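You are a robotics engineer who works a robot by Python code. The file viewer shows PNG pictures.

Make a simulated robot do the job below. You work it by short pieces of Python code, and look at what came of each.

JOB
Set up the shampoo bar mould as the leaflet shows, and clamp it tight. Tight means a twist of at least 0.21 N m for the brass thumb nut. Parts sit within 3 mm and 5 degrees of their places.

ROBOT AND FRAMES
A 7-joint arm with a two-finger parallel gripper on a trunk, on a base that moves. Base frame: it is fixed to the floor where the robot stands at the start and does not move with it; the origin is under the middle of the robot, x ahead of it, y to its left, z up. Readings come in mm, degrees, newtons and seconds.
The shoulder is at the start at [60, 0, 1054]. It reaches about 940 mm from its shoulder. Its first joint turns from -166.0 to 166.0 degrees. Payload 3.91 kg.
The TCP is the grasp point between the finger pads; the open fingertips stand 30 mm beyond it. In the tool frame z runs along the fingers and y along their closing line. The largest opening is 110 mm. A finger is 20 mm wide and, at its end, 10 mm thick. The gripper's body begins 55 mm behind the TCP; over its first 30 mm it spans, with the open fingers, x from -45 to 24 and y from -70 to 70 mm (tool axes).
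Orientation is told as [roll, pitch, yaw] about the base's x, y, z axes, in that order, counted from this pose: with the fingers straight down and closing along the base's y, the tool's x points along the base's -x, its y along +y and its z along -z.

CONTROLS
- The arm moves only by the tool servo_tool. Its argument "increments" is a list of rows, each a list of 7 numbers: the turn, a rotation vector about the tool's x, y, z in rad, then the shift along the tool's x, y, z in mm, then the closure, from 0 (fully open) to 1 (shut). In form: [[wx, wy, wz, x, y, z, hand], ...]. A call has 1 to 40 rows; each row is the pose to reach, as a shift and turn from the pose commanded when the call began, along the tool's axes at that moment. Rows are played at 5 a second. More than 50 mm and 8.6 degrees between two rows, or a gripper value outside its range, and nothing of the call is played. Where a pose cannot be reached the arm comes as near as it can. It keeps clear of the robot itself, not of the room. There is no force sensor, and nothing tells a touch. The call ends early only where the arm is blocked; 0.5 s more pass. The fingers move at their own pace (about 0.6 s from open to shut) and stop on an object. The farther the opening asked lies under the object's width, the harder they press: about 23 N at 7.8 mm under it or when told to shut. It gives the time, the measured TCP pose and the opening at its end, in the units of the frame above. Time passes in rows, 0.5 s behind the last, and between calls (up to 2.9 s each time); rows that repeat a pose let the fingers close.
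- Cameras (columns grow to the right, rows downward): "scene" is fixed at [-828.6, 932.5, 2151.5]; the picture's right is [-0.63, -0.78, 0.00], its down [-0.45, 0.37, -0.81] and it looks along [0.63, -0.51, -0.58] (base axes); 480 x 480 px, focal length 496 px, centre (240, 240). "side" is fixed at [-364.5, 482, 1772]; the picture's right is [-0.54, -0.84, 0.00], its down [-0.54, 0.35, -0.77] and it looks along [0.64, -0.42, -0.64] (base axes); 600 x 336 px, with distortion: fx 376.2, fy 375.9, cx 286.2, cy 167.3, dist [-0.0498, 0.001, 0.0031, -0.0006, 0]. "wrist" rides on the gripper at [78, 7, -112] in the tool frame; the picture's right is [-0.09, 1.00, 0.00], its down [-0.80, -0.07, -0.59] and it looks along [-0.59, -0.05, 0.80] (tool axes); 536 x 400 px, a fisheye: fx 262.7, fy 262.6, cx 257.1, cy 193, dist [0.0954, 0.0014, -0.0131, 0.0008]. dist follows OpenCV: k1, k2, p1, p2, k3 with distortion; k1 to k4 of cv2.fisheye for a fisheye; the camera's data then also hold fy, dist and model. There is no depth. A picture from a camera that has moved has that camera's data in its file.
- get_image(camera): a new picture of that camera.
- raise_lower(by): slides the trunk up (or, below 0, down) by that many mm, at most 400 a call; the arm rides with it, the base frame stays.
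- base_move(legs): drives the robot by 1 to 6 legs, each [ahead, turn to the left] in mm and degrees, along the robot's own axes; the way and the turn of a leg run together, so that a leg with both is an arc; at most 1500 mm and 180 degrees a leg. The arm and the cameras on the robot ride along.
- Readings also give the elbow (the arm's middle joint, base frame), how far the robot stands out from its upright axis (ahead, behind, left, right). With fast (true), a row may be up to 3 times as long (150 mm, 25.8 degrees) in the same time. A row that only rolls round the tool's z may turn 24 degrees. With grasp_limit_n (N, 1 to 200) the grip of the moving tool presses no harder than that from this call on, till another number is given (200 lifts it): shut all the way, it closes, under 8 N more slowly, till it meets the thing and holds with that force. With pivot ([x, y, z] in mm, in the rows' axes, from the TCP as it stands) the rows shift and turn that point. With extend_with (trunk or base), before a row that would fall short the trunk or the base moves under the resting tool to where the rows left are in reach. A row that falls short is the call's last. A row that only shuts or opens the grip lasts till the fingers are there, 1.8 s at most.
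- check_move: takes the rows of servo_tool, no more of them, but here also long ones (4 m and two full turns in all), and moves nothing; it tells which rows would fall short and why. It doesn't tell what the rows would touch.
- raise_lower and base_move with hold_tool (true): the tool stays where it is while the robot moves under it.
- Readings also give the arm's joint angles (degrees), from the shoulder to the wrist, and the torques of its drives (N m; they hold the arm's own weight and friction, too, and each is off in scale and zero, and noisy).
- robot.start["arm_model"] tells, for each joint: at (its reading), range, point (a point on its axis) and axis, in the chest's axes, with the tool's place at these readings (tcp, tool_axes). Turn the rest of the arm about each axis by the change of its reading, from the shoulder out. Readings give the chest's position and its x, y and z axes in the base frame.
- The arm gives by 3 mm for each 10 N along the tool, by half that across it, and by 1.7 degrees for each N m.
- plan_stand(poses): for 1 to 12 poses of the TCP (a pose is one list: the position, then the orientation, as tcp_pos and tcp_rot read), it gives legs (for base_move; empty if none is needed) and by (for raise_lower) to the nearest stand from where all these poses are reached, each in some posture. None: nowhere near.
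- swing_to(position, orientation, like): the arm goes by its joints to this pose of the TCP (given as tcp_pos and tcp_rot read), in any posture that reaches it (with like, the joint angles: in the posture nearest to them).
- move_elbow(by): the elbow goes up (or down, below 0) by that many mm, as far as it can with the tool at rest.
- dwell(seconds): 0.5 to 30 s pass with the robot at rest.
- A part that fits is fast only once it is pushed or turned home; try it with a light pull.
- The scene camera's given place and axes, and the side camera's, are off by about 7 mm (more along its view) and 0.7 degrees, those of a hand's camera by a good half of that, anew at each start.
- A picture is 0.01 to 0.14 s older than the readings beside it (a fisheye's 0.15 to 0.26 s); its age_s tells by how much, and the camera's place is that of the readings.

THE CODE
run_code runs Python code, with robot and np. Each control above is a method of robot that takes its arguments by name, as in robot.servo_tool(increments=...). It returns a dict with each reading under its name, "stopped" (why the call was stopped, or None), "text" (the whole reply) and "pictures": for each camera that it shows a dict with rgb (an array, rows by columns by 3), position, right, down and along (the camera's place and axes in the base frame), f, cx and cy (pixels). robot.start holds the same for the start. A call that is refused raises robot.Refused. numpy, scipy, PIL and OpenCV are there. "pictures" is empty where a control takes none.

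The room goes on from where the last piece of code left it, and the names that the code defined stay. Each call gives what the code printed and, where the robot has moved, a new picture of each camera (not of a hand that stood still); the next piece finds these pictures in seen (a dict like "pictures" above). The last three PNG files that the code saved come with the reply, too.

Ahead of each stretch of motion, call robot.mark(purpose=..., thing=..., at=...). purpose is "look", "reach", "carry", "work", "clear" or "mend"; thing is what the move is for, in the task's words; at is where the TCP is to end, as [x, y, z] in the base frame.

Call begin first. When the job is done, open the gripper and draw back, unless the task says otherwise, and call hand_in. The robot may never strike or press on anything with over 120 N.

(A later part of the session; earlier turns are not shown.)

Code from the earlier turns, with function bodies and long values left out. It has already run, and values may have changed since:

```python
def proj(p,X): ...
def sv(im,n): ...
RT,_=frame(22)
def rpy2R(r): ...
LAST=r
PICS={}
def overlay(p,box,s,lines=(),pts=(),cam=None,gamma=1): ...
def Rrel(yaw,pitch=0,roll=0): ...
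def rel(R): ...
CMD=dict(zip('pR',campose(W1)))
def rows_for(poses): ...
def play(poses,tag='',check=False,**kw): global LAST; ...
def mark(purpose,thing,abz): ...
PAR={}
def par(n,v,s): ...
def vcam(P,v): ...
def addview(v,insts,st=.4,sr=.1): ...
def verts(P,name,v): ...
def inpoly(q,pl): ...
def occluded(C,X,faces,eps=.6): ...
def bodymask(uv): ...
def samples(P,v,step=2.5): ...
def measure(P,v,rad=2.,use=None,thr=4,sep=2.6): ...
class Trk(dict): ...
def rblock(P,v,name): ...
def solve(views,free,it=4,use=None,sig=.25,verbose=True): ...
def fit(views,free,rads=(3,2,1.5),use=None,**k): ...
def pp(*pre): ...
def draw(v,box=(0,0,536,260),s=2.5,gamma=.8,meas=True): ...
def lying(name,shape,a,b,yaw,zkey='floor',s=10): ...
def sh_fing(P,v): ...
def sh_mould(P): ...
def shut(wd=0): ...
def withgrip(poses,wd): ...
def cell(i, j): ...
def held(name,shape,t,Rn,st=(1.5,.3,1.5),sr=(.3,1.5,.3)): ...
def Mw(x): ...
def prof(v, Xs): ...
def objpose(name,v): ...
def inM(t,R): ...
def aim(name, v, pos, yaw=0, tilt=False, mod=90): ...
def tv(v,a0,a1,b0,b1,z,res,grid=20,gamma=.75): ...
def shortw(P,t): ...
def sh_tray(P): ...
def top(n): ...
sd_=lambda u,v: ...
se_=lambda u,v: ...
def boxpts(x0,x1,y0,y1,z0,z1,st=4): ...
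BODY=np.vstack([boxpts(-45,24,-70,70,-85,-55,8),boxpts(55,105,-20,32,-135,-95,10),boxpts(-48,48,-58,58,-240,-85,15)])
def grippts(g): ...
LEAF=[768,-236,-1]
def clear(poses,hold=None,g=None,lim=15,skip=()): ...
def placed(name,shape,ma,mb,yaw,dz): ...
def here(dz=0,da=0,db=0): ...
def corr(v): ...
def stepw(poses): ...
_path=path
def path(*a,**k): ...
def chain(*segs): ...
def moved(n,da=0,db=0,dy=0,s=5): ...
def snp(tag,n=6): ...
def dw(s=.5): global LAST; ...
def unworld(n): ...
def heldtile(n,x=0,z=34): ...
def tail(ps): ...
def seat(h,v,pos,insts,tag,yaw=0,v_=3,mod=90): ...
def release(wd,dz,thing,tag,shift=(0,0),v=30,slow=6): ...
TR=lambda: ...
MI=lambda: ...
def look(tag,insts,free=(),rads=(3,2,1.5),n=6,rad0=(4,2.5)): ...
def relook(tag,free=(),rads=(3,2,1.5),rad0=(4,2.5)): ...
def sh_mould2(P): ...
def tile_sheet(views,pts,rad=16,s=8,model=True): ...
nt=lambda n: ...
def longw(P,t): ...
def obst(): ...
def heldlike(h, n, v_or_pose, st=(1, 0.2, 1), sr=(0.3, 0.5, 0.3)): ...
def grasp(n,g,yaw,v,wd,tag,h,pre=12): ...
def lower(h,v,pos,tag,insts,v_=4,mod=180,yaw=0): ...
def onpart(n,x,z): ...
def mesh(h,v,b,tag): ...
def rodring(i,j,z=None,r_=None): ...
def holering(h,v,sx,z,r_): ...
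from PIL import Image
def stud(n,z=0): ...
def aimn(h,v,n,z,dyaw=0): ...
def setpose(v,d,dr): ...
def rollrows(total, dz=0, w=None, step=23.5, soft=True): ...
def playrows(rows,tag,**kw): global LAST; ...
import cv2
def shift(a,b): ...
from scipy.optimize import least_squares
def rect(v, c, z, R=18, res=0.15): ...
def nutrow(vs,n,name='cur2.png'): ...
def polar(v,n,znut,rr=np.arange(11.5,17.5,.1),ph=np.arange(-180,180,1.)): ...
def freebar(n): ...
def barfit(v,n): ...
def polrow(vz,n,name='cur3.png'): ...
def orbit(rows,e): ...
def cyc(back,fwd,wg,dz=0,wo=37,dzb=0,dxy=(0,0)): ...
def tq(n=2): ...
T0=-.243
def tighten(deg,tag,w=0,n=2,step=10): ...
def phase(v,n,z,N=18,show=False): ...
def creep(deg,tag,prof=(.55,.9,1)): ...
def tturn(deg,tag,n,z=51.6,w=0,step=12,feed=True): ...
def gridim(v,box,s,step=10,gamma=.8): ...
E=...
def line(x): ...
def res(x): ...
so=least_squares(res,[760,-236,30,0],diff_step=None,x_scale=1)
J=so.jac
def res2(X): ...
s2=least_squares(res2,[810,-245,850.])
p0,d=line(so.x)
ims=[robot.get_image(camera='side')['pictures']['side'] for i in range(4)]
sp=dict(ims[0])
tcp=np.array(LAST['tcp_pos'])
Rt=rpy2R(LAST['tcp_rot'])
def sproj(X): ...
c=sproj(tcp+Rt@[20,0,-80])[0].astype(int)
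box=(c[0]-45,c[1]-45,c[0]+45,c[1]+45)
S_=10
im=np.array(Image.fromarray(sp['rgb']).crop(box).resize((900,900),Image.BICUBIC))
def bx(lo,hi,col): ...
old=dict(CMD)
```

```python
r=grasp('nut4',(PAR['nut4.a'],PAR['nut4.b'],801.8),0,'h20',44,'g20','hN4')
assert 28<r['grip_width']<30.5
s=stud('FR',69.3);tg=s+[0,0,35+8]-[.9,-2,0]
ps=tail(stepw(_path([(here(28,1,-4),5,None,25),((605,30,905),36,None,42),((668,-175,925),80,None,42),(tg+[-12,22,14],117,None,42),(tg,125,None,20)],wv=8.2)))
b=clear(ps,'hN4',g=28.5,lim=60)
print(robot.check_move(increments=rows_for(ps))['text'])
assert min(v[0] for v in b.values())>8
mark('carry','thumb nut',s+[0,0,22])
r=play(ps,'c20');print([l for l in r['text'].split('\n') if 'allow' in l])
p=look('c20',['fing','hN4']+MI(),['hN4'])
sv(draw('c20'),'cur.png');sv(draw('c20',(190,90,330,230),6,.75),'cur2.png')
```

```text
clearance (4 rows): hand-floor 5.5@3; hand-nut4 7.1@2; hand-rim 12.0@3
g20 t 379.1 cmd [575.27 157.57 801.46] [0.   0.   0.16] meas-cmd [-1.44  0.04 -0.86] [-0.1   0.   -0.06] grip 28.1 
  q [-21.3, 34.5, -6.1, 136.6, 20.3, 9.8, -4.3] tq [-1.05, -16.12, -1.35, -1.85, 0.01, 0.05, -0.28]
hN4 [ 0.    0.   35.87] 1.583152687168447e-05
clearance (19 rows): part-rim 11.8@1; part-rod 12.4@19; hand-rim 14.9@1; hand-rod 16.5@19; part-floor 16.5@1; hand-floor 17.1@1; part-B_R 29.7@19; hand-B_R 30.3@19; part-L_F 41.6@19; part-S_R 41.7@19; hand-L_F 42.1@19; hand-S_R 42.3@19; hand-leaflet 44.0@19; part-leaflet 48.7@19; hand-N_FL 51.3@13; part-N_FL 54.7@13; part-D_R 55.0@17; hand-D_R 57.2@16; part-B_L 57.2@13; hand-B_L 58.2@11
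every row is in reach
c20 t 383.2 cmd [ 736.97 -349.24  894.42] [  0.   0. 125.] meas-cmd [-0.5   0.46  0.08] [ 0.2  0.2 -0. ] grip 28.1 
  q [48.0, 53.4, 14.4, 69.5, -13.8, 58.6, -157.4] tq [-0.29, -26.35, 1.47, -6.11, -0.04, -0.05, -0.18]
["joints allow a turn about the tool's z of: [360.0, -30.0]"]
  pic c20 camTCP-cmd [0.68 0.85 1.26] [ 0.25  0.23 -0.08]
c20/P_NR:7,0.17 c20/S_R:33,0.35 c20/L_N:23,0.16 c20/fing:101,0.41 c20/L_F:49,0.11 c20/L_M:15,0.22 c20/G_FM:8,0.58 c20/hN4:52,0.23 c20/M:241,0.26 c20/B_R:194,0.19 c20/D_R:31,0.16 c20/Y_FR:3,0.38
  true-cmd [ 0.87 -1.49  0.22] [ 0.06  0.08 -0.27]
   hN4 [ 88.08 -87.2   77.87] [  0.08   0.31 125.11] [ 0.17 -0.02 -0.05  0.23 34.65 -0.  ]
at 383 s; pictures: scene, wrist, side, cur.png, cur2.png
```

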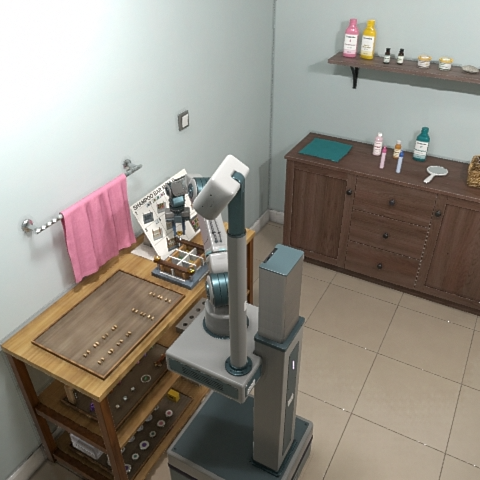

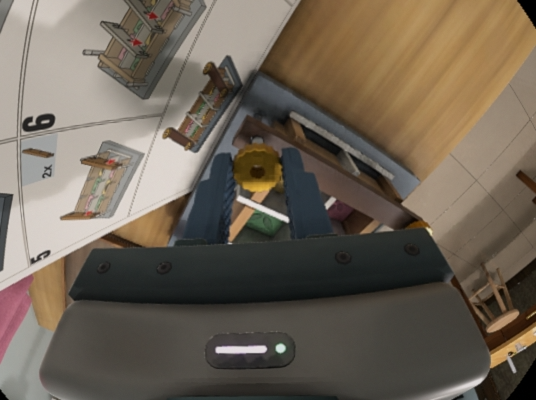

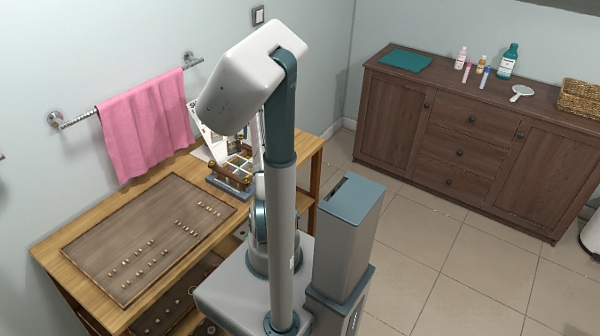

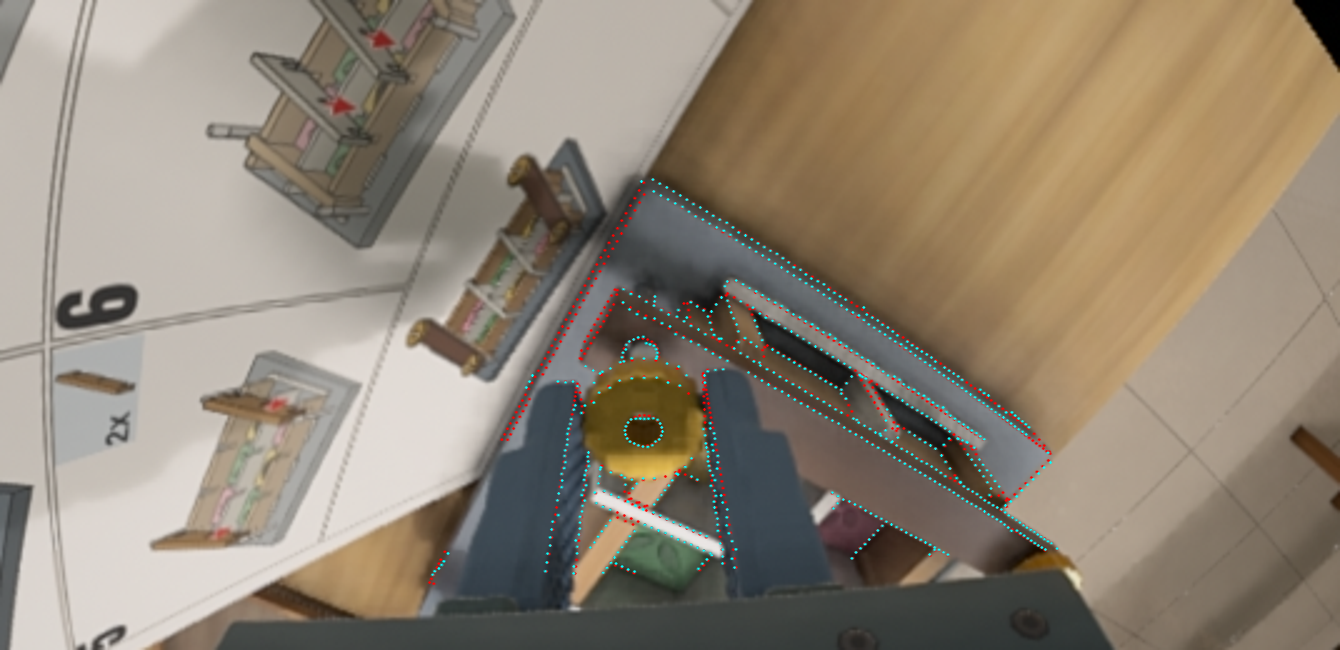

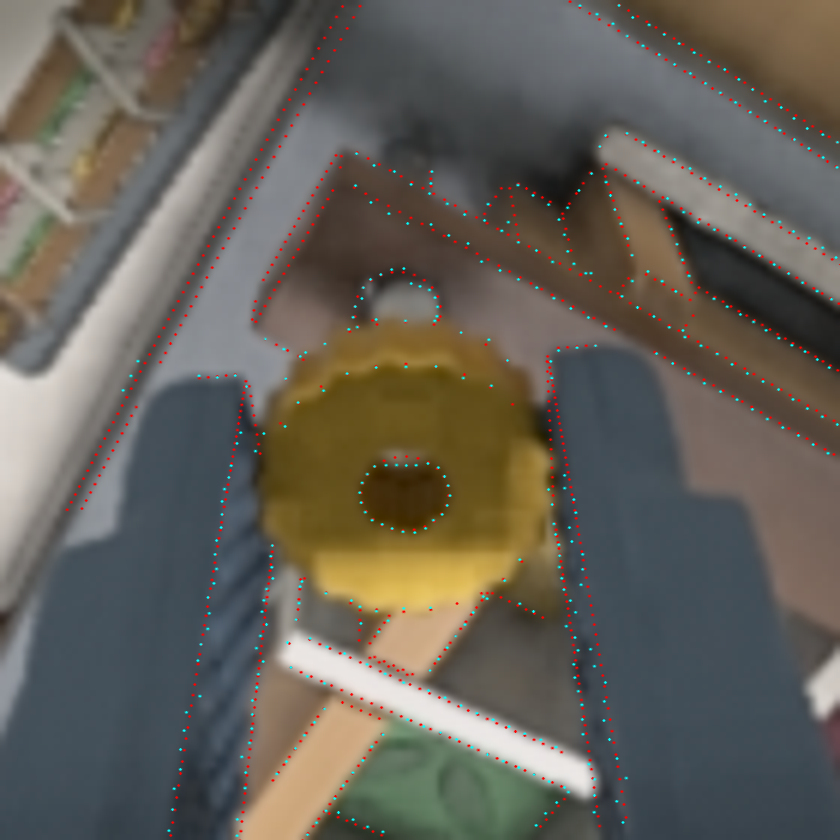

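```python
p2,R_=aimn('hN4','c20','FR',54.4,0)
p1=p2+[0,0,72.5-54.4]
r=play(tail(path([(p1,R_,None,5),(p1-[0,0,7],R_,None,4),(p2,R_,None,6)])),'s20')
p=look('s20',['fing','hN4']+MI(),['hN4'])
q=inM(*objpose('hN4','s20'))[0];print(q)
nutrow(['s20'],'FR','cur.png')
assert q[2]<58.7
mark('work','thumb nut',here(-2))
rows=[[float(v) for v in x] for x in orbit(rollrows(350,.5),.2)]
print(robot.check_move(increments=rows)['text'])
r=playrows(rows,'t20a');dw(.5)
p=look('t20a',['fing','hN4']+MI(),['hN4'])
nutrow(['s20','t20a'],'FR','cur.png');sv(draw('t20a'),'cur2.png')
```

```text
s20 t 384.7 cmd [ 736.87 -349.58  870.95] [  0.   0. 125.] meas-cmd [-0.59  1.41  3.45] [ 0.2  0.2 -0.1] grip 28.1 
  q [47.9, 55.3, 14.2, 69.6, -14.2, 56.7, -157.1] tq [-0.81, -23.76, 0.44, -5.95, 0.0, -0.35, -0.29]
  pic s20 camTCP-cmd [1.2  0.35 2.36] [ 0.18  0.22 -0.03]
s20/S_R:41,0.38 s20/L_N:23,0.09 s20/fing:102,0.41 s20/L_F:53,0.08 s20/L_M:22,0.10 s20/hN4:49,0.37 s20/M:315,0.25 s20/B_R:129,0.18 s20/D_R:27,0.23 s20/Y_FR:4,0.13
  true-cmd [ 1.2  -1.69  2.48] [ 0.26 -0.17  0.  ]
   hN4 [ 88.27 -87.76  56.76] [  0.3    0.13 125.38] [ 0.32 -0.04 -0.11  0.3  34.54  0.  ]
[ 88.27 -87.76  56.76]
every row is in reach
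t20a t 388.3 cmd [ 736.85 -349.6   870.45] [  0.   0. 135.] meas-cmd [ 0.14 -0.04  2.95] [ 0.  -0.1 -0. ] grip 28.4 
  q [13.1, 67.5, -56.4, 69.6, 55.0, 69.9, 155.3] tq [-0.56, -22.81, -7.33, -3.16, 0.15, -0.37, -0.33]
dwell t 388.8 meas-cmd [ 0.14 -0.04  2.95] [ 0.  -0.1 -0. ] grip 28.4 tq [0.2, -23.03, -7.17, -3.67, 0.06, -0.18, -0.22]
  pic t20a camTCP-cmd [0.85 0.13 4.07] [0.04 0.08 0.03]
t20a/S_R:29,0.33 t20a/L_N:6,0.58 t20a/fing:98,0.46 t20a/L_F:51,0.08 t20a/L_M:11,0.12 t20a/hN4:28,0.49 t20a/M:364,0.22 t20a/B_R:71,0.10 t20a/D_R:8,0.31 t20a/Y_FR:10,0.43
  true-cmd [ 1.18 -1.94  1.9 ] [ 0.01 -0.19  0.01]
   hN4 [ 88.34 -87.94  55.56] [  0.05  -0.06 135.39] [ 0.33 -0.04 -0.06  0.13 34.66 -0.  ]
at 389 s; pictures: scene, wrist, side, cur.png, cur2.png
```

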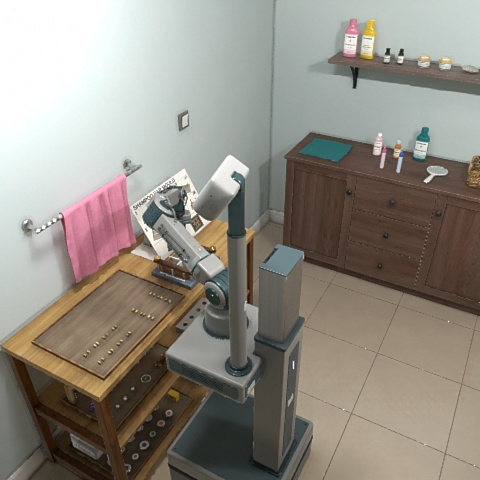

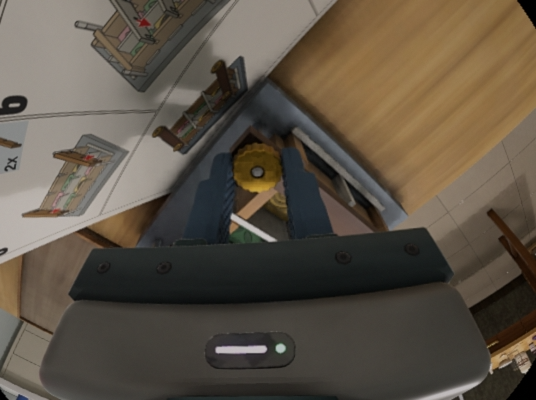

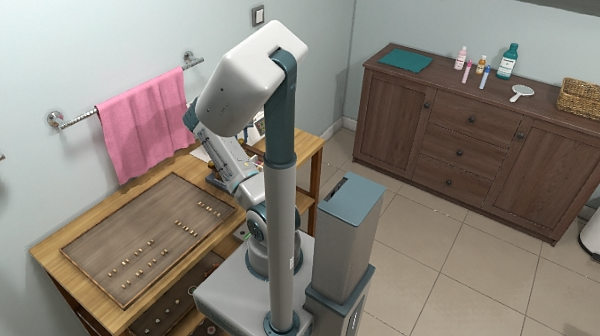

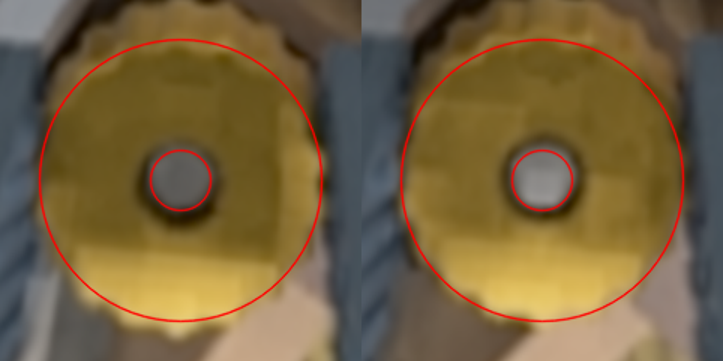

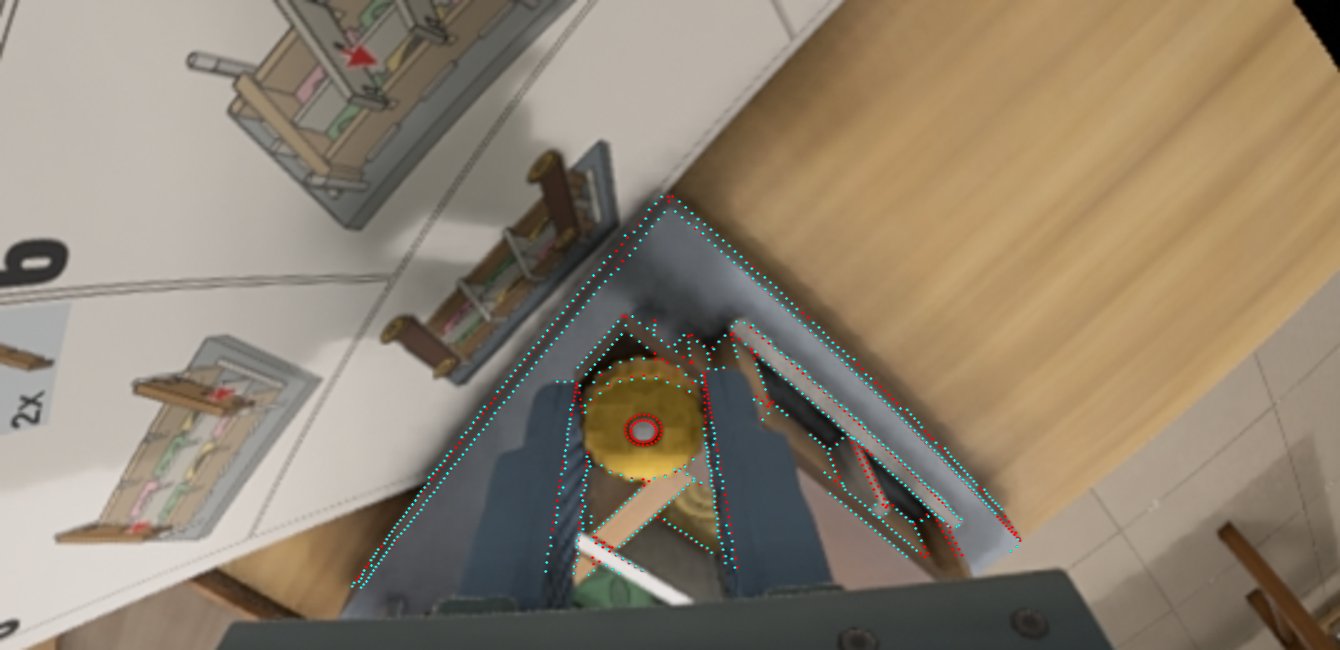

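```python
print('leaflet corner',proj(vcam(PAR,'t20a'),s2.x[None])*2.5,proj(vcam(PAR,'c20'),s2.x[None])*2.5)
r=playrows(cyc(350,350,25.5,dz=1.25,dzb=-2.0,dxy=(.25,0)),'t20b')
assert not r['stopped'] and 27.8<r['grip_width']<31
r=playrows(cyc(350,350,25.5,dz=1.25),'t20c')
assert not r['stopped'] and 27.8<r['grip_width']<31
r=playrows(cyc(350,350,25.5,dz=1.25),'t20d');dw(.5)
p=look('t20d',['fing','hN4']+MI(),['hN4'])
nutrow(['t20a','t20d'],'FR','cur.png');sv(draw('t20d'),'cur2.png');phase('t20d','FR',52)
```

```text
leaflet corner [[248.13 533.54]] [[319.56 536.48]]
t20b t 396.8 cmd [ 737.02 -349.78  871.2 ] [  0.   0. 135.] meas-cmd [-0.84 -0.51  1.6 ] [-0.2  0.2  0.1] grip 29.5 
  q [12.9, 67.5, -56.5, 70.0, 55.6, 69.5, 154.9] tq [-1.25, -25.92, -8.12, -4.67, 0.04, -0.12, -0.24]
t20c t 404.8 cmd [ 737.02 -349.78  869.95] [  0.   0. 135.] meas-cmd [-1.06 -1.07  1.05] [-0.1  0.1  0.1] grip 28.5 
  q [13.1, 67.7, -56.3, 69.8, 55.5, 69.4, 155.0] tq [-1.04, -25.44, -7.51, -4.55, 0.23, 0.01, -0.24]
t20d t 412.9 cmd [ 737.02 -349.78  868.7 ] [  0.   0. 135.] meas-cmd [-0.76  0.21  2.  ] [-0.1  0.3  0.1] grip 29.4 
  q [12.8, 68.0, -56.9, 70.0, 56.1, 69.4, 154.6] tq [-0.55, -24.99, -7.61, -4.54, 0.06, 0.08, -0.21]
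dwell t 413.4 meas-cmd [-0.76  0.21  2.  ] [-0.1  0.3 -0. ] grip 29.4 tq [-0.53, -25.26, -7.75, -4.1, 0.18, 0.11, -0.34]
  pic t20d camTCP-cmd [-0.14 -0.7   1.4 ] [-0.05  0.47  0.12]
t20d/S_R:25,0.23 t20d/L_N:6,0.42 t20d/fing:98,0.48 t20d/L_F:51,0.11 t20d/L_M:11,0.19 t20d/hN4:42,0.35 t20d/M:388,0.25 t20d/B_R:65,0.20 t20d/D_R:5,0.30 t20d/Y_FR:11,0.51
  true-cmd [ 1.34 -2.1   0.66] [-0.03  0.28  0.13]
   hN4 [ 88.49 -88.13  52.5 ] [ -0.03   0.31 135.51] [-0.19  0.   -0.01  0.03 34.74 -0.  ]
t20d tool phase [(13.9, 7), (4.3, 2), (2.0, 10), (1.5, 2)] world 16.6 grip 29.4
at 413 s; pictures: scene, wrist, side, cur.png, cur2.png
```

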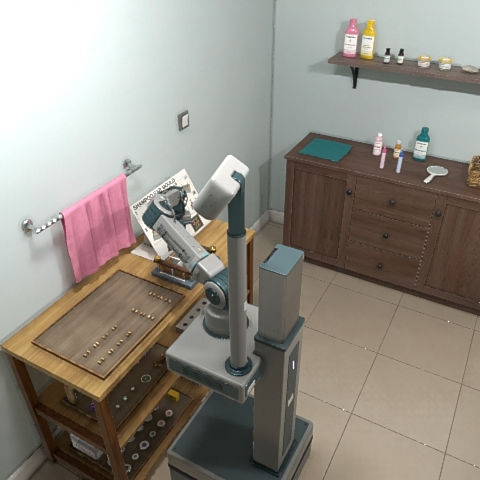

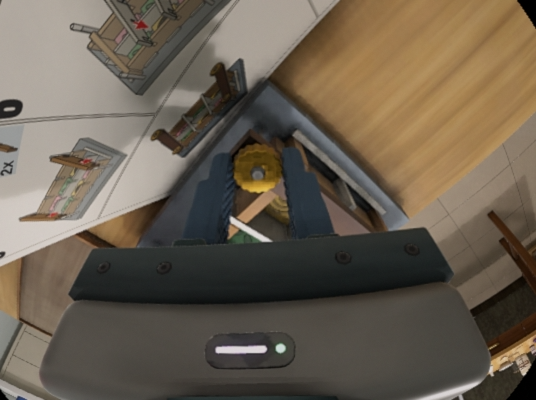

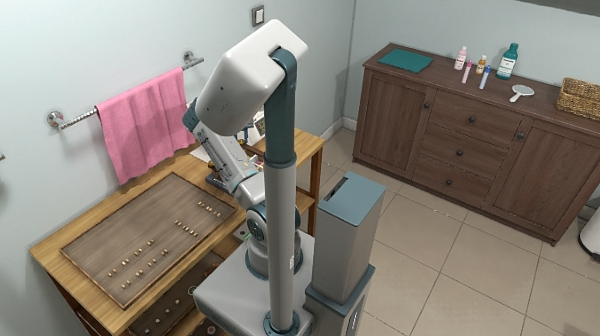

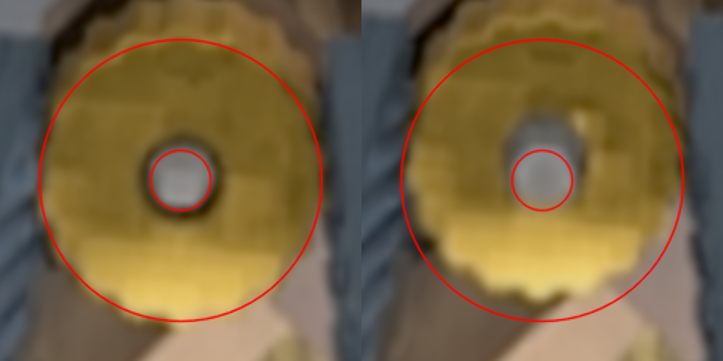

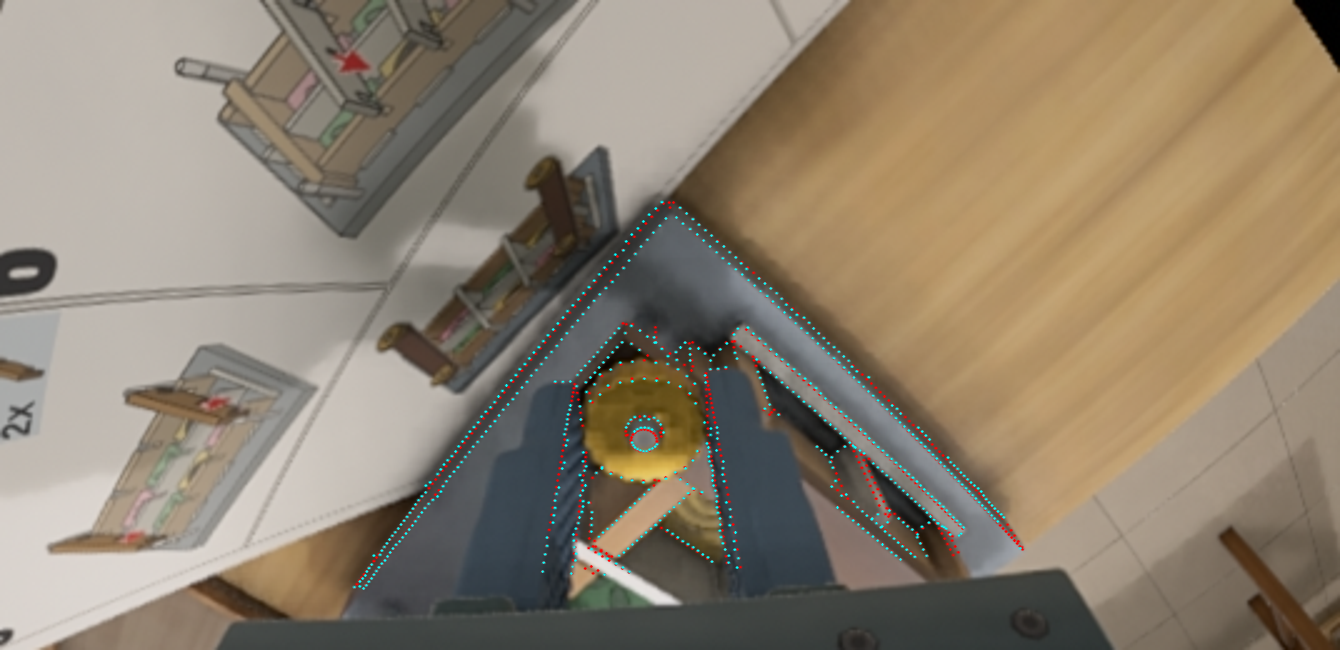

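```python
def backgrip(back,wo=37,dzb=0):
    return [[0,0,0,0,0,0,1-wo/110]]+rollrows(-back,dzb,wo)
def tightcyc(back,deg,tag,n,z=51.6,dzb=0,step=14):
    rows=backgrip(back,dzb=dzb);b=np.array(rows[-1]);b[6]=1;rows.append(list(b))
    k=int(np.ceil((deg-2.5)/step));a=list(np.arange(1,k+1)/k*(deg-2.5))+[deg-.6,deg]
    for x in a: rows.append([0,0,b[2]+np.radians(x),0,0,b[5]+x/360*1.0,1])
    r=playrows([[float(v) for v in x] for x in rows],tag);tw=r['joint torques'][6]-T0;print('   twist %.2f'%tw)
    look(tag,['fing']+MI(),[],n=4);phase(tag,n,z);return tw
tw=tightcyc(280,120,'t20e','FR',dzb=-.3)
nutrow(['t20d','t20e'],'FR','cur.png');polrow([('t20d',52),('t20e',51.6)],'FR')
```

```text
t20e t 419.8 cmd [ 737.02 -349.78  868.67] [  0.   0. -65.] meas-cmd [-0.95  0.29  1.73] [0.3 0.  0.4] grip 28.7 
  q [25.2, 58.0, -28.3, 69.8, 28.2, 58.8, 7.6] tq [-1.22, -25.9, -4.35, -4.94, 0.12, 0.49, -0.03]
   twist 0.21
  pic t20e camTCP-cmd [ 0.49 -0.31  0.92] [0.25 0.16 0.31]
t20e/P_NR:31,0.45 t20e/S_R:10,0.83 t20e/L_N:50,0.19 t20e/fing:109,0.38 t20e/L_F:83,0.21 t20e/L_M:60,0.12 t20e/G_FM:33,0.23 t20e/M:126,0.34 t20e/B_R:66,1.12 t20e/D_R:86,0.22 t20e/Y_FR:38,0.27 t20e/Y_NM:8,0.04 t20e/N_NR:13,0.48
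  true-cmd [0.6  1.19 0.75] [0.23 0.39 0.75]
t20e tool phase [(10.6, 6), (3.6, 3), (16.7, 7), (17.4, 1)] world 13.2 grip 28.7
at 420 s; pictures: scene, wrist, side, cur.png, cur3.png
```

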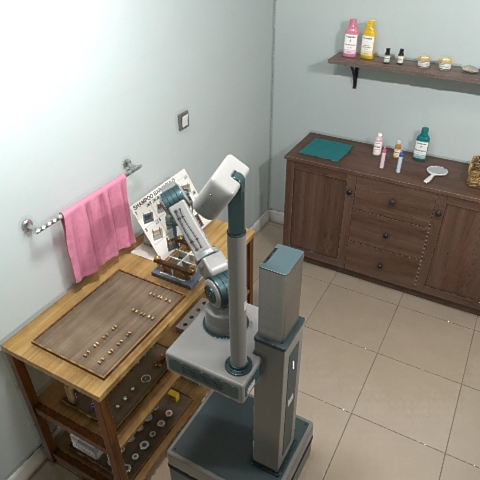

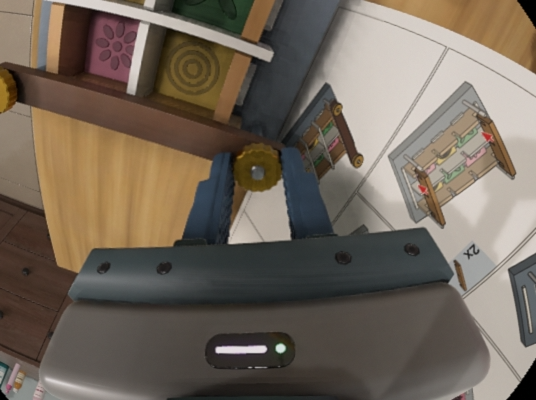

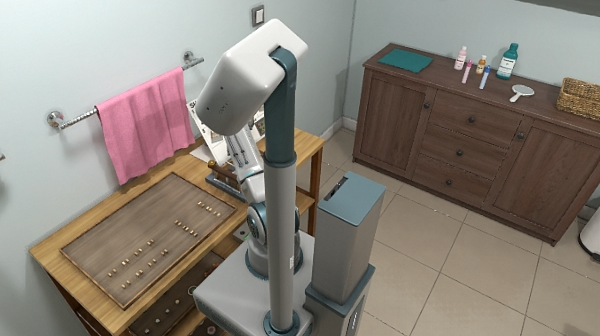

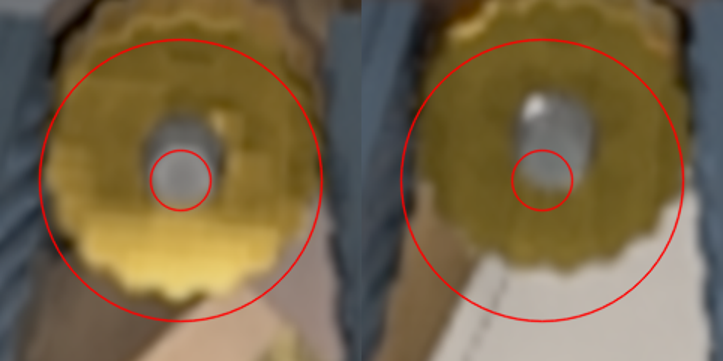

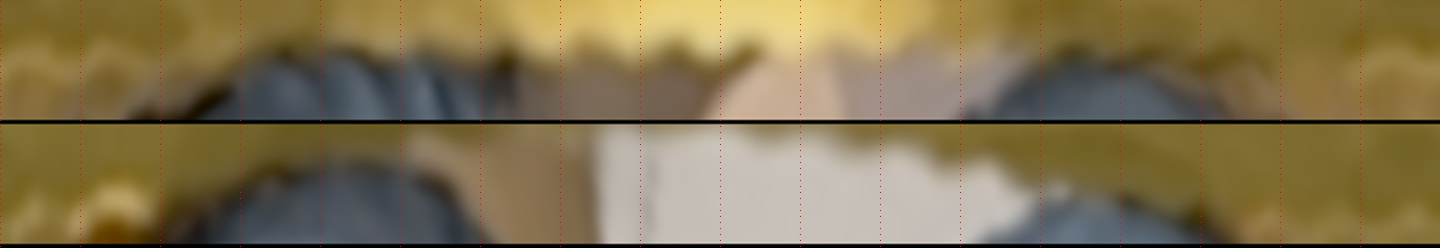

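```python
def refit(v,d=(1,-1.7,.8),dy=None):
    p=PICS[v];cp,cR=p['cmd'];e=(rel(p['R'])-rel(cR)+180)%360-180
    setpose(v,np.array(d,float),[e[0],e[1],e[2] if dy is None else dy]);relook(v,[],rads=(2,1.5,1.5),rad0=(2.5,2))
refit('t20e');phase('t20e','FR',51.6)
sv(draw('t20e'),'cur2.png');nutrow(['t20d','t20e'],'FR','cur.png');barfit('t20e','B_R')
print('leaflet corner',proj(vcam(PAR,'t20e'),s2.x[None])*2.5)
```

```text
t20e/P_NR:39,0.35 t20e/S_R:15,0.18 t20e/L_N:58,0.23 t20e/fing:109,0.38 t20e/L_F:90,0.18 t20e/L_M:62,0.11 t20e/G_FM:31,0.59 t20e/M:145,0.47 t20e/B_R:309,0.15 t20e/D_R:159,0.08 t20e/Y_FR:51,0.26 t20e/N_NR:17,0.42
  true-cmd [ 0.62 -1.54  0.94] [0.15 0.21 0.8 ]
t20e tool phase [(3.7, 9), (4.8, 13), (7.5, 4), (4.8, 10)] world 0.6 grip 28.7
t20e/P_NR:39,0.32 t20e/S_R:15,0.17 t20e/L_N:58,0.20 t20e/fing:109,0.38 t20e/L_F:90,0.18 t20e/L_M:62,0.10 t20e/G_FM:31,0.60 t20e/M:144,0.47 t20e/B_R:293,0.12 t20e/D_R:159,0.10 t20e/Y_FR:51,0.26 t20e/N_NR:18,0.42
t20e B_R near [-88.22 -87.47  51.46] far [ 87.78 -87.12  51.89] rol -0.38
leaflet corner [[1111.85  121.95]]
at 420 s; pictures: cur2.png, cur.png
```

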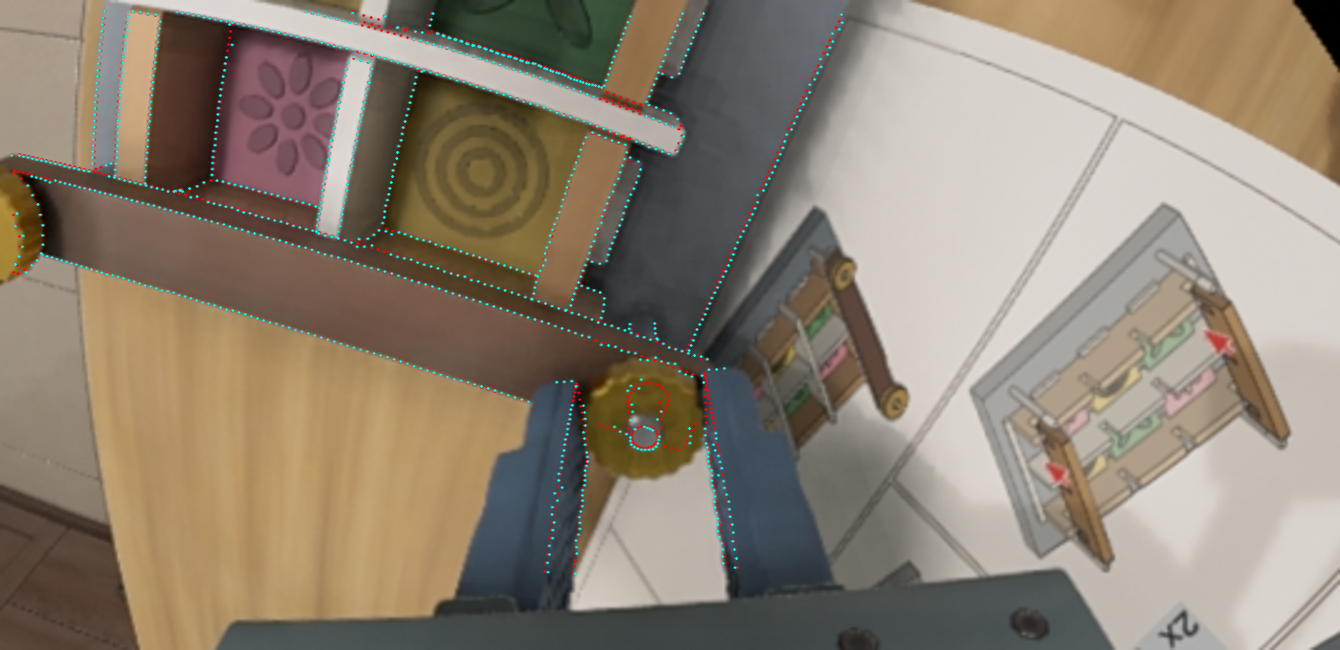

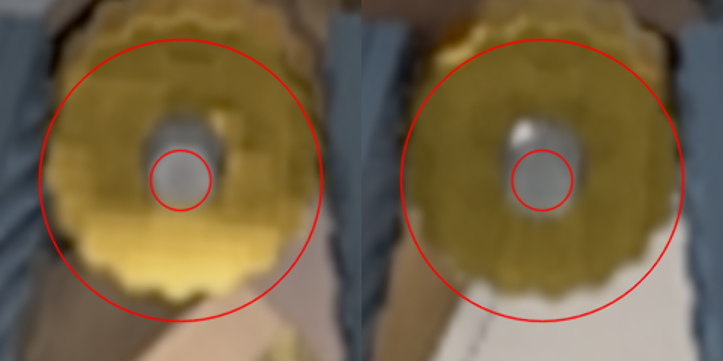

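```python
placed('N_FR','nut',PAR['m.ra'],-PAR['m.rb'],0,51.6)
import io,contextlib
def look2(tag,d=(.8,-1.6,.8),n=4):
    with contextlib.redirect_stdout(io.StringIO()):
        snp(tag,n);addview(tag,['fing']+MI(),.6,.15);p=PICS[tag];cp,cR=p['cmd']
        x=cp@RT+d-p['vt']
        for i in range(3): par('%s.%d'%(tag,i),x[i]*.5,.8);par('%s.%d'%(tag,3+i),0,.2)
    refit(tag,d)
def step(deg,tag,n,z=51.6):
    a=[.5*deg,.9*deg,deg] if deg<=12 else list(np.linspace(0,deg-2.5,int(np.ceil(deg/12))+1)[1:])+[deg-.6,deg]
    r=playrows([[0.,0.,float(np.radians(x)),0.,0.,0.,1.] for x in a],tag);tw=r['joint torques'][6]-T0;print('   twist %.2f'%tw)
    look2(tag);phase(tag,n,z);return tw
for k in range(2): step(9,'t20f%d'%k,'FR')
```

```text
t20f0 t 420.8 cmd [ 737.02 -349.78  868.67] [  0.   0. -74.] meas-cmd [-0.91  0.38  1.63] [0.1 0.  0.6] grip 28.7 
  q [23.6, 58.9, -31.6, 69.7, 31.5, 59.7, 14.7] tq [-0.98, -25.33, -5.58, -5.64, 0.33, 0.19, 0.12]
   twist 0.36
t20f0/P_NR:37,0.29 t20f0/S_R:18,0.24 t20f0/L_N:73,0.20 t20f0/N_FR:41,0.63 t20f0/fing:102,0.38 t20f0/L_F:52,0.27 t20f0/L_M:77,0.12 t20f0/G_FM:36,0.64 t20f0/M:141,0.22 t20f0/B_R:274,0.21 t20f0/D_R:198,0.12 t20f0/Y_FR:47,0.29 t20f0/Y_NM:25,0.78 t20f0/N_NR:24,0.34
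  true-cmd [ 0.68 -1.12  0.97] [0.13 0.18 0.95]
t20f0 tool phase [(14.5, 3), (12.0, 12), (14.4, 13), (12.9, 10)] world 19.9 grip 28.7
t20f1 t 421.6 cmd [ 737.02 -349.78  868.67] [  0.   0. -83.] meas-cmd [-0.87  0.47  1.63] [0.1 0.1 0.8] grip 29.2 
  q [22.8, 59.3, -33.2, 69.7, 33.0, 60.2, 22.8] tq [-0.98, -24.77, -4.96, -6.14, 0.28, 0.17, -0.01]
   twist 0.23
t20f1/P_NR:35,0.39 t20f1/S_R:15,0.18 t20f1/L_N:89,0.21 t20f1/N_FR:36,0.53 t20f1/fing:108,0.45 t20f1/L_F:109,0.30 t20f1/L_M:91,0.15 t20f1/G_FM:40,0.59 t20f1/M:163,0.27 t20f1/B_R:254,0.19 t20f1/D_R:171,0.12 t20f1/Y_FR:44,0.29 t20f1/Y_NM:33,0.76 t20f1/N_NR:44,0.37
  true-cmd [ 0.75 -1.11  0.93] [0.07 0.22 2.12]
t20f1 tool phase [(19.4, 14), (19.6, 11), (0.2, 8), (19.8, 12)] world 18.9 grip 29.2
at 422 s; pictures: scene, wrist, side
```

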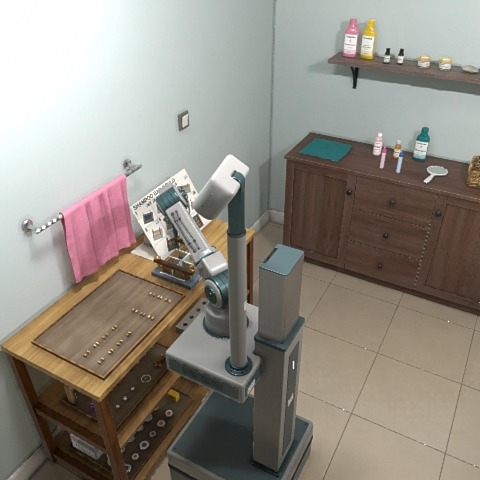

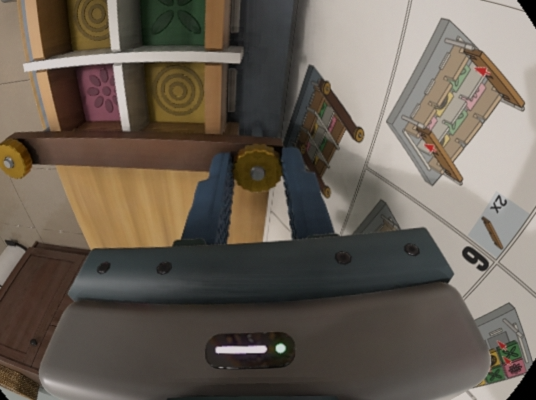

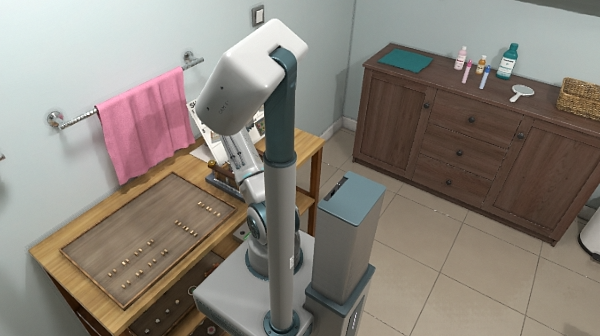

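```python
r=release(42,24,'thumb nut','r20',slow=8)
g=np.array([561.4,-348.4,869.1]);mark('reach','thumb nut',g)
ps=tail(stepw(_path([(here(6,-22),-70,42,30),(g+[18,0,30],2,42,30),(g+[0,0,21],15,42,20),(g,32,42,12)],wv=8.2)))
b=clear(ps,g=42,lim=45);assert min(v[0] for v in b.values())>4
r=play(ps,'h21');look2('h21',(.5,-1.7,.8));sv(draw('h21'),'cur.png');phase('h21','NR',52.4)
```

```text
r20 t 423.1 cmd [ 737.02 -349.78  892.67] [  0.   0. -83.] meas-cmd [-0.74 -0.01  0.43] [ 0.1 -0.1  0.1] grip 42.2 
  q [22.5, 57.5, -33.9, 69.2, 32.2, 62.5, 23.9] tq [-0.78, -25.73, -5.0, -6.12, 0.03, 0.21, -0.26]
clearance (17 rows): hand-B_R 5.0@17; hand-N_NR 5.2@15; hand-rod 15.5@15; hand-N_FR 16.7@1; hand-L_N 17.0@17; hand-S_R 17.8@17; hand-D_R 36.2@17; hand-L_F 42.1@1; hand-leaflet 43.7@1
h21 t 426.9 cmd [ 561.4 -348.4  869.1] [ 0.  0. 32.] meas-cmd [-1.    0.54  0.4 ] [ 0.   0.  -0.1] grip 42.2 
  q [47.2, 39.7, -7.6, 101.5, 7.6, 39.2, -91.3] tq [-1.05, -20.49, -1.54, -5.32, 0.17, 0.02, -0.21]
h21/P_NR:21,0.45 h21/S_R:1,0.29 h21/L_N:38,0.29 h21/S_L:6,0.29 h21/fing:122,0.37 h21/D_L:19,0.28 h21/M:246,0.26 h21/B_R:50,0.46 h21/D_R:4,0.09 h21/N_NR:45,0.43
  true-cmd [-0.03 -1.52  0.33] [-0.12  0.08  0.13]
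h21 tool phase [(6.9, 3), (12.1, 4), (19.1, 8), (16.8, 1)] world 8.9 grip 42.2
at 427 s; pictures: scene, wrist, side, cur.png
```

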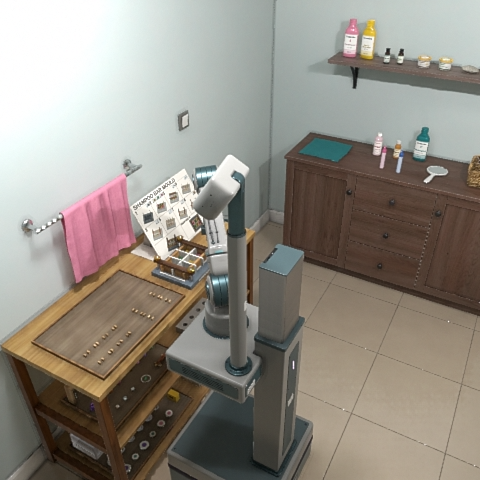

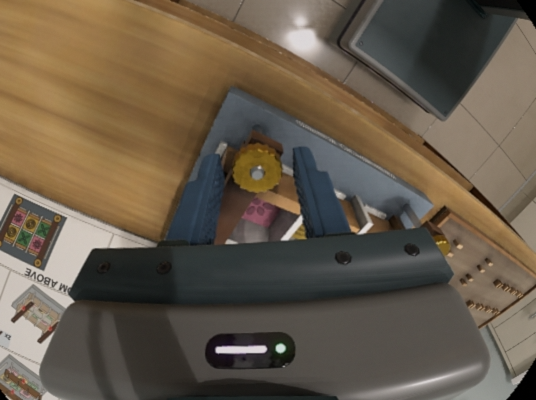

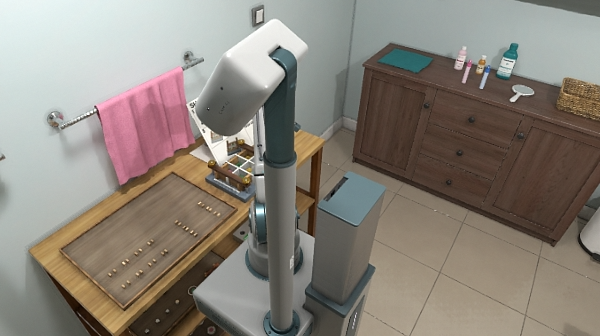

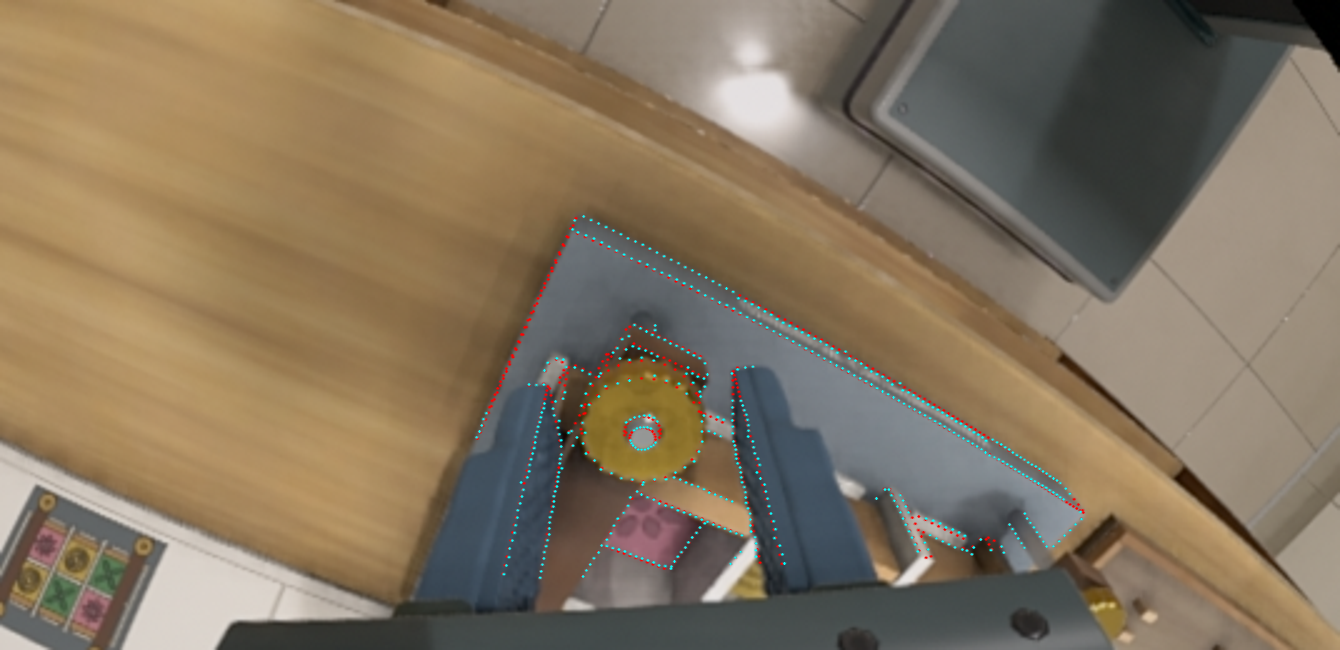

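```python
mark('work','thumb nut',here())
deg=140;k=10;a=list(np.arange(1,k+1)/k*(deg-2.5))+[deg-.6,deg]
rows=[[0.,0,0,0,0,0,1.]]+[[0,0,np.radians(x),0,0,x/360*1.1,1.] for x in a]
r=playrows([[float(v) for v in x] for x in rows],'t21a');print('twist',r['joint torques'][6]-T0)
look2('t21a',(.5,-1.7,.8));phase('t21a','NR',51.8);nutrow(['t19d','t21a'],'NR','cur.png');sv(draw('t21a'),'cur2.png')
```

```text
t21a t 429.9 cmd [ 561.4  -348.4   868.67] [   0.    0. -108.] meas-cmd [-1.06  0.13  0.63] [ 0.  -0.1  0.4] grip 29.0 
  q [23.7, 47.2, -40.7, 101.5, 40.5, 47.1, 23.0] tq [-0.23, -20.05, -6.27, -5.2, 0.33, 0.11, -0.07]
twist 0.173
t21a/P_NR:52,0.39 t21a/S_R:15,0.25 t21a/L_N:88,0.39 t21a/N_FR:48,0.73 t21a/fing:109,0.36 t21a/L_F:53,0.11 t21a/L_M:62,0.20 t21a/M:160,0.35 t21a/B_R:282,0.21 t21a/D_R:150,0.13 t21a/Y_FR:43,0.25 t21a/Y_NM:30,0.36 t21a/N_NR:35,0.51
  true-cmd [ 0.27 -1.73  0.51] [0.04 0.09 1.23]
t21a tool phase [(2.8, 12), (4.6, 10), (9.0, 7), (4.8, 9)] world 18.0 grip 29.0
at 430 s; pictures: scene, wrist, side, cur.png, cur2.png
```

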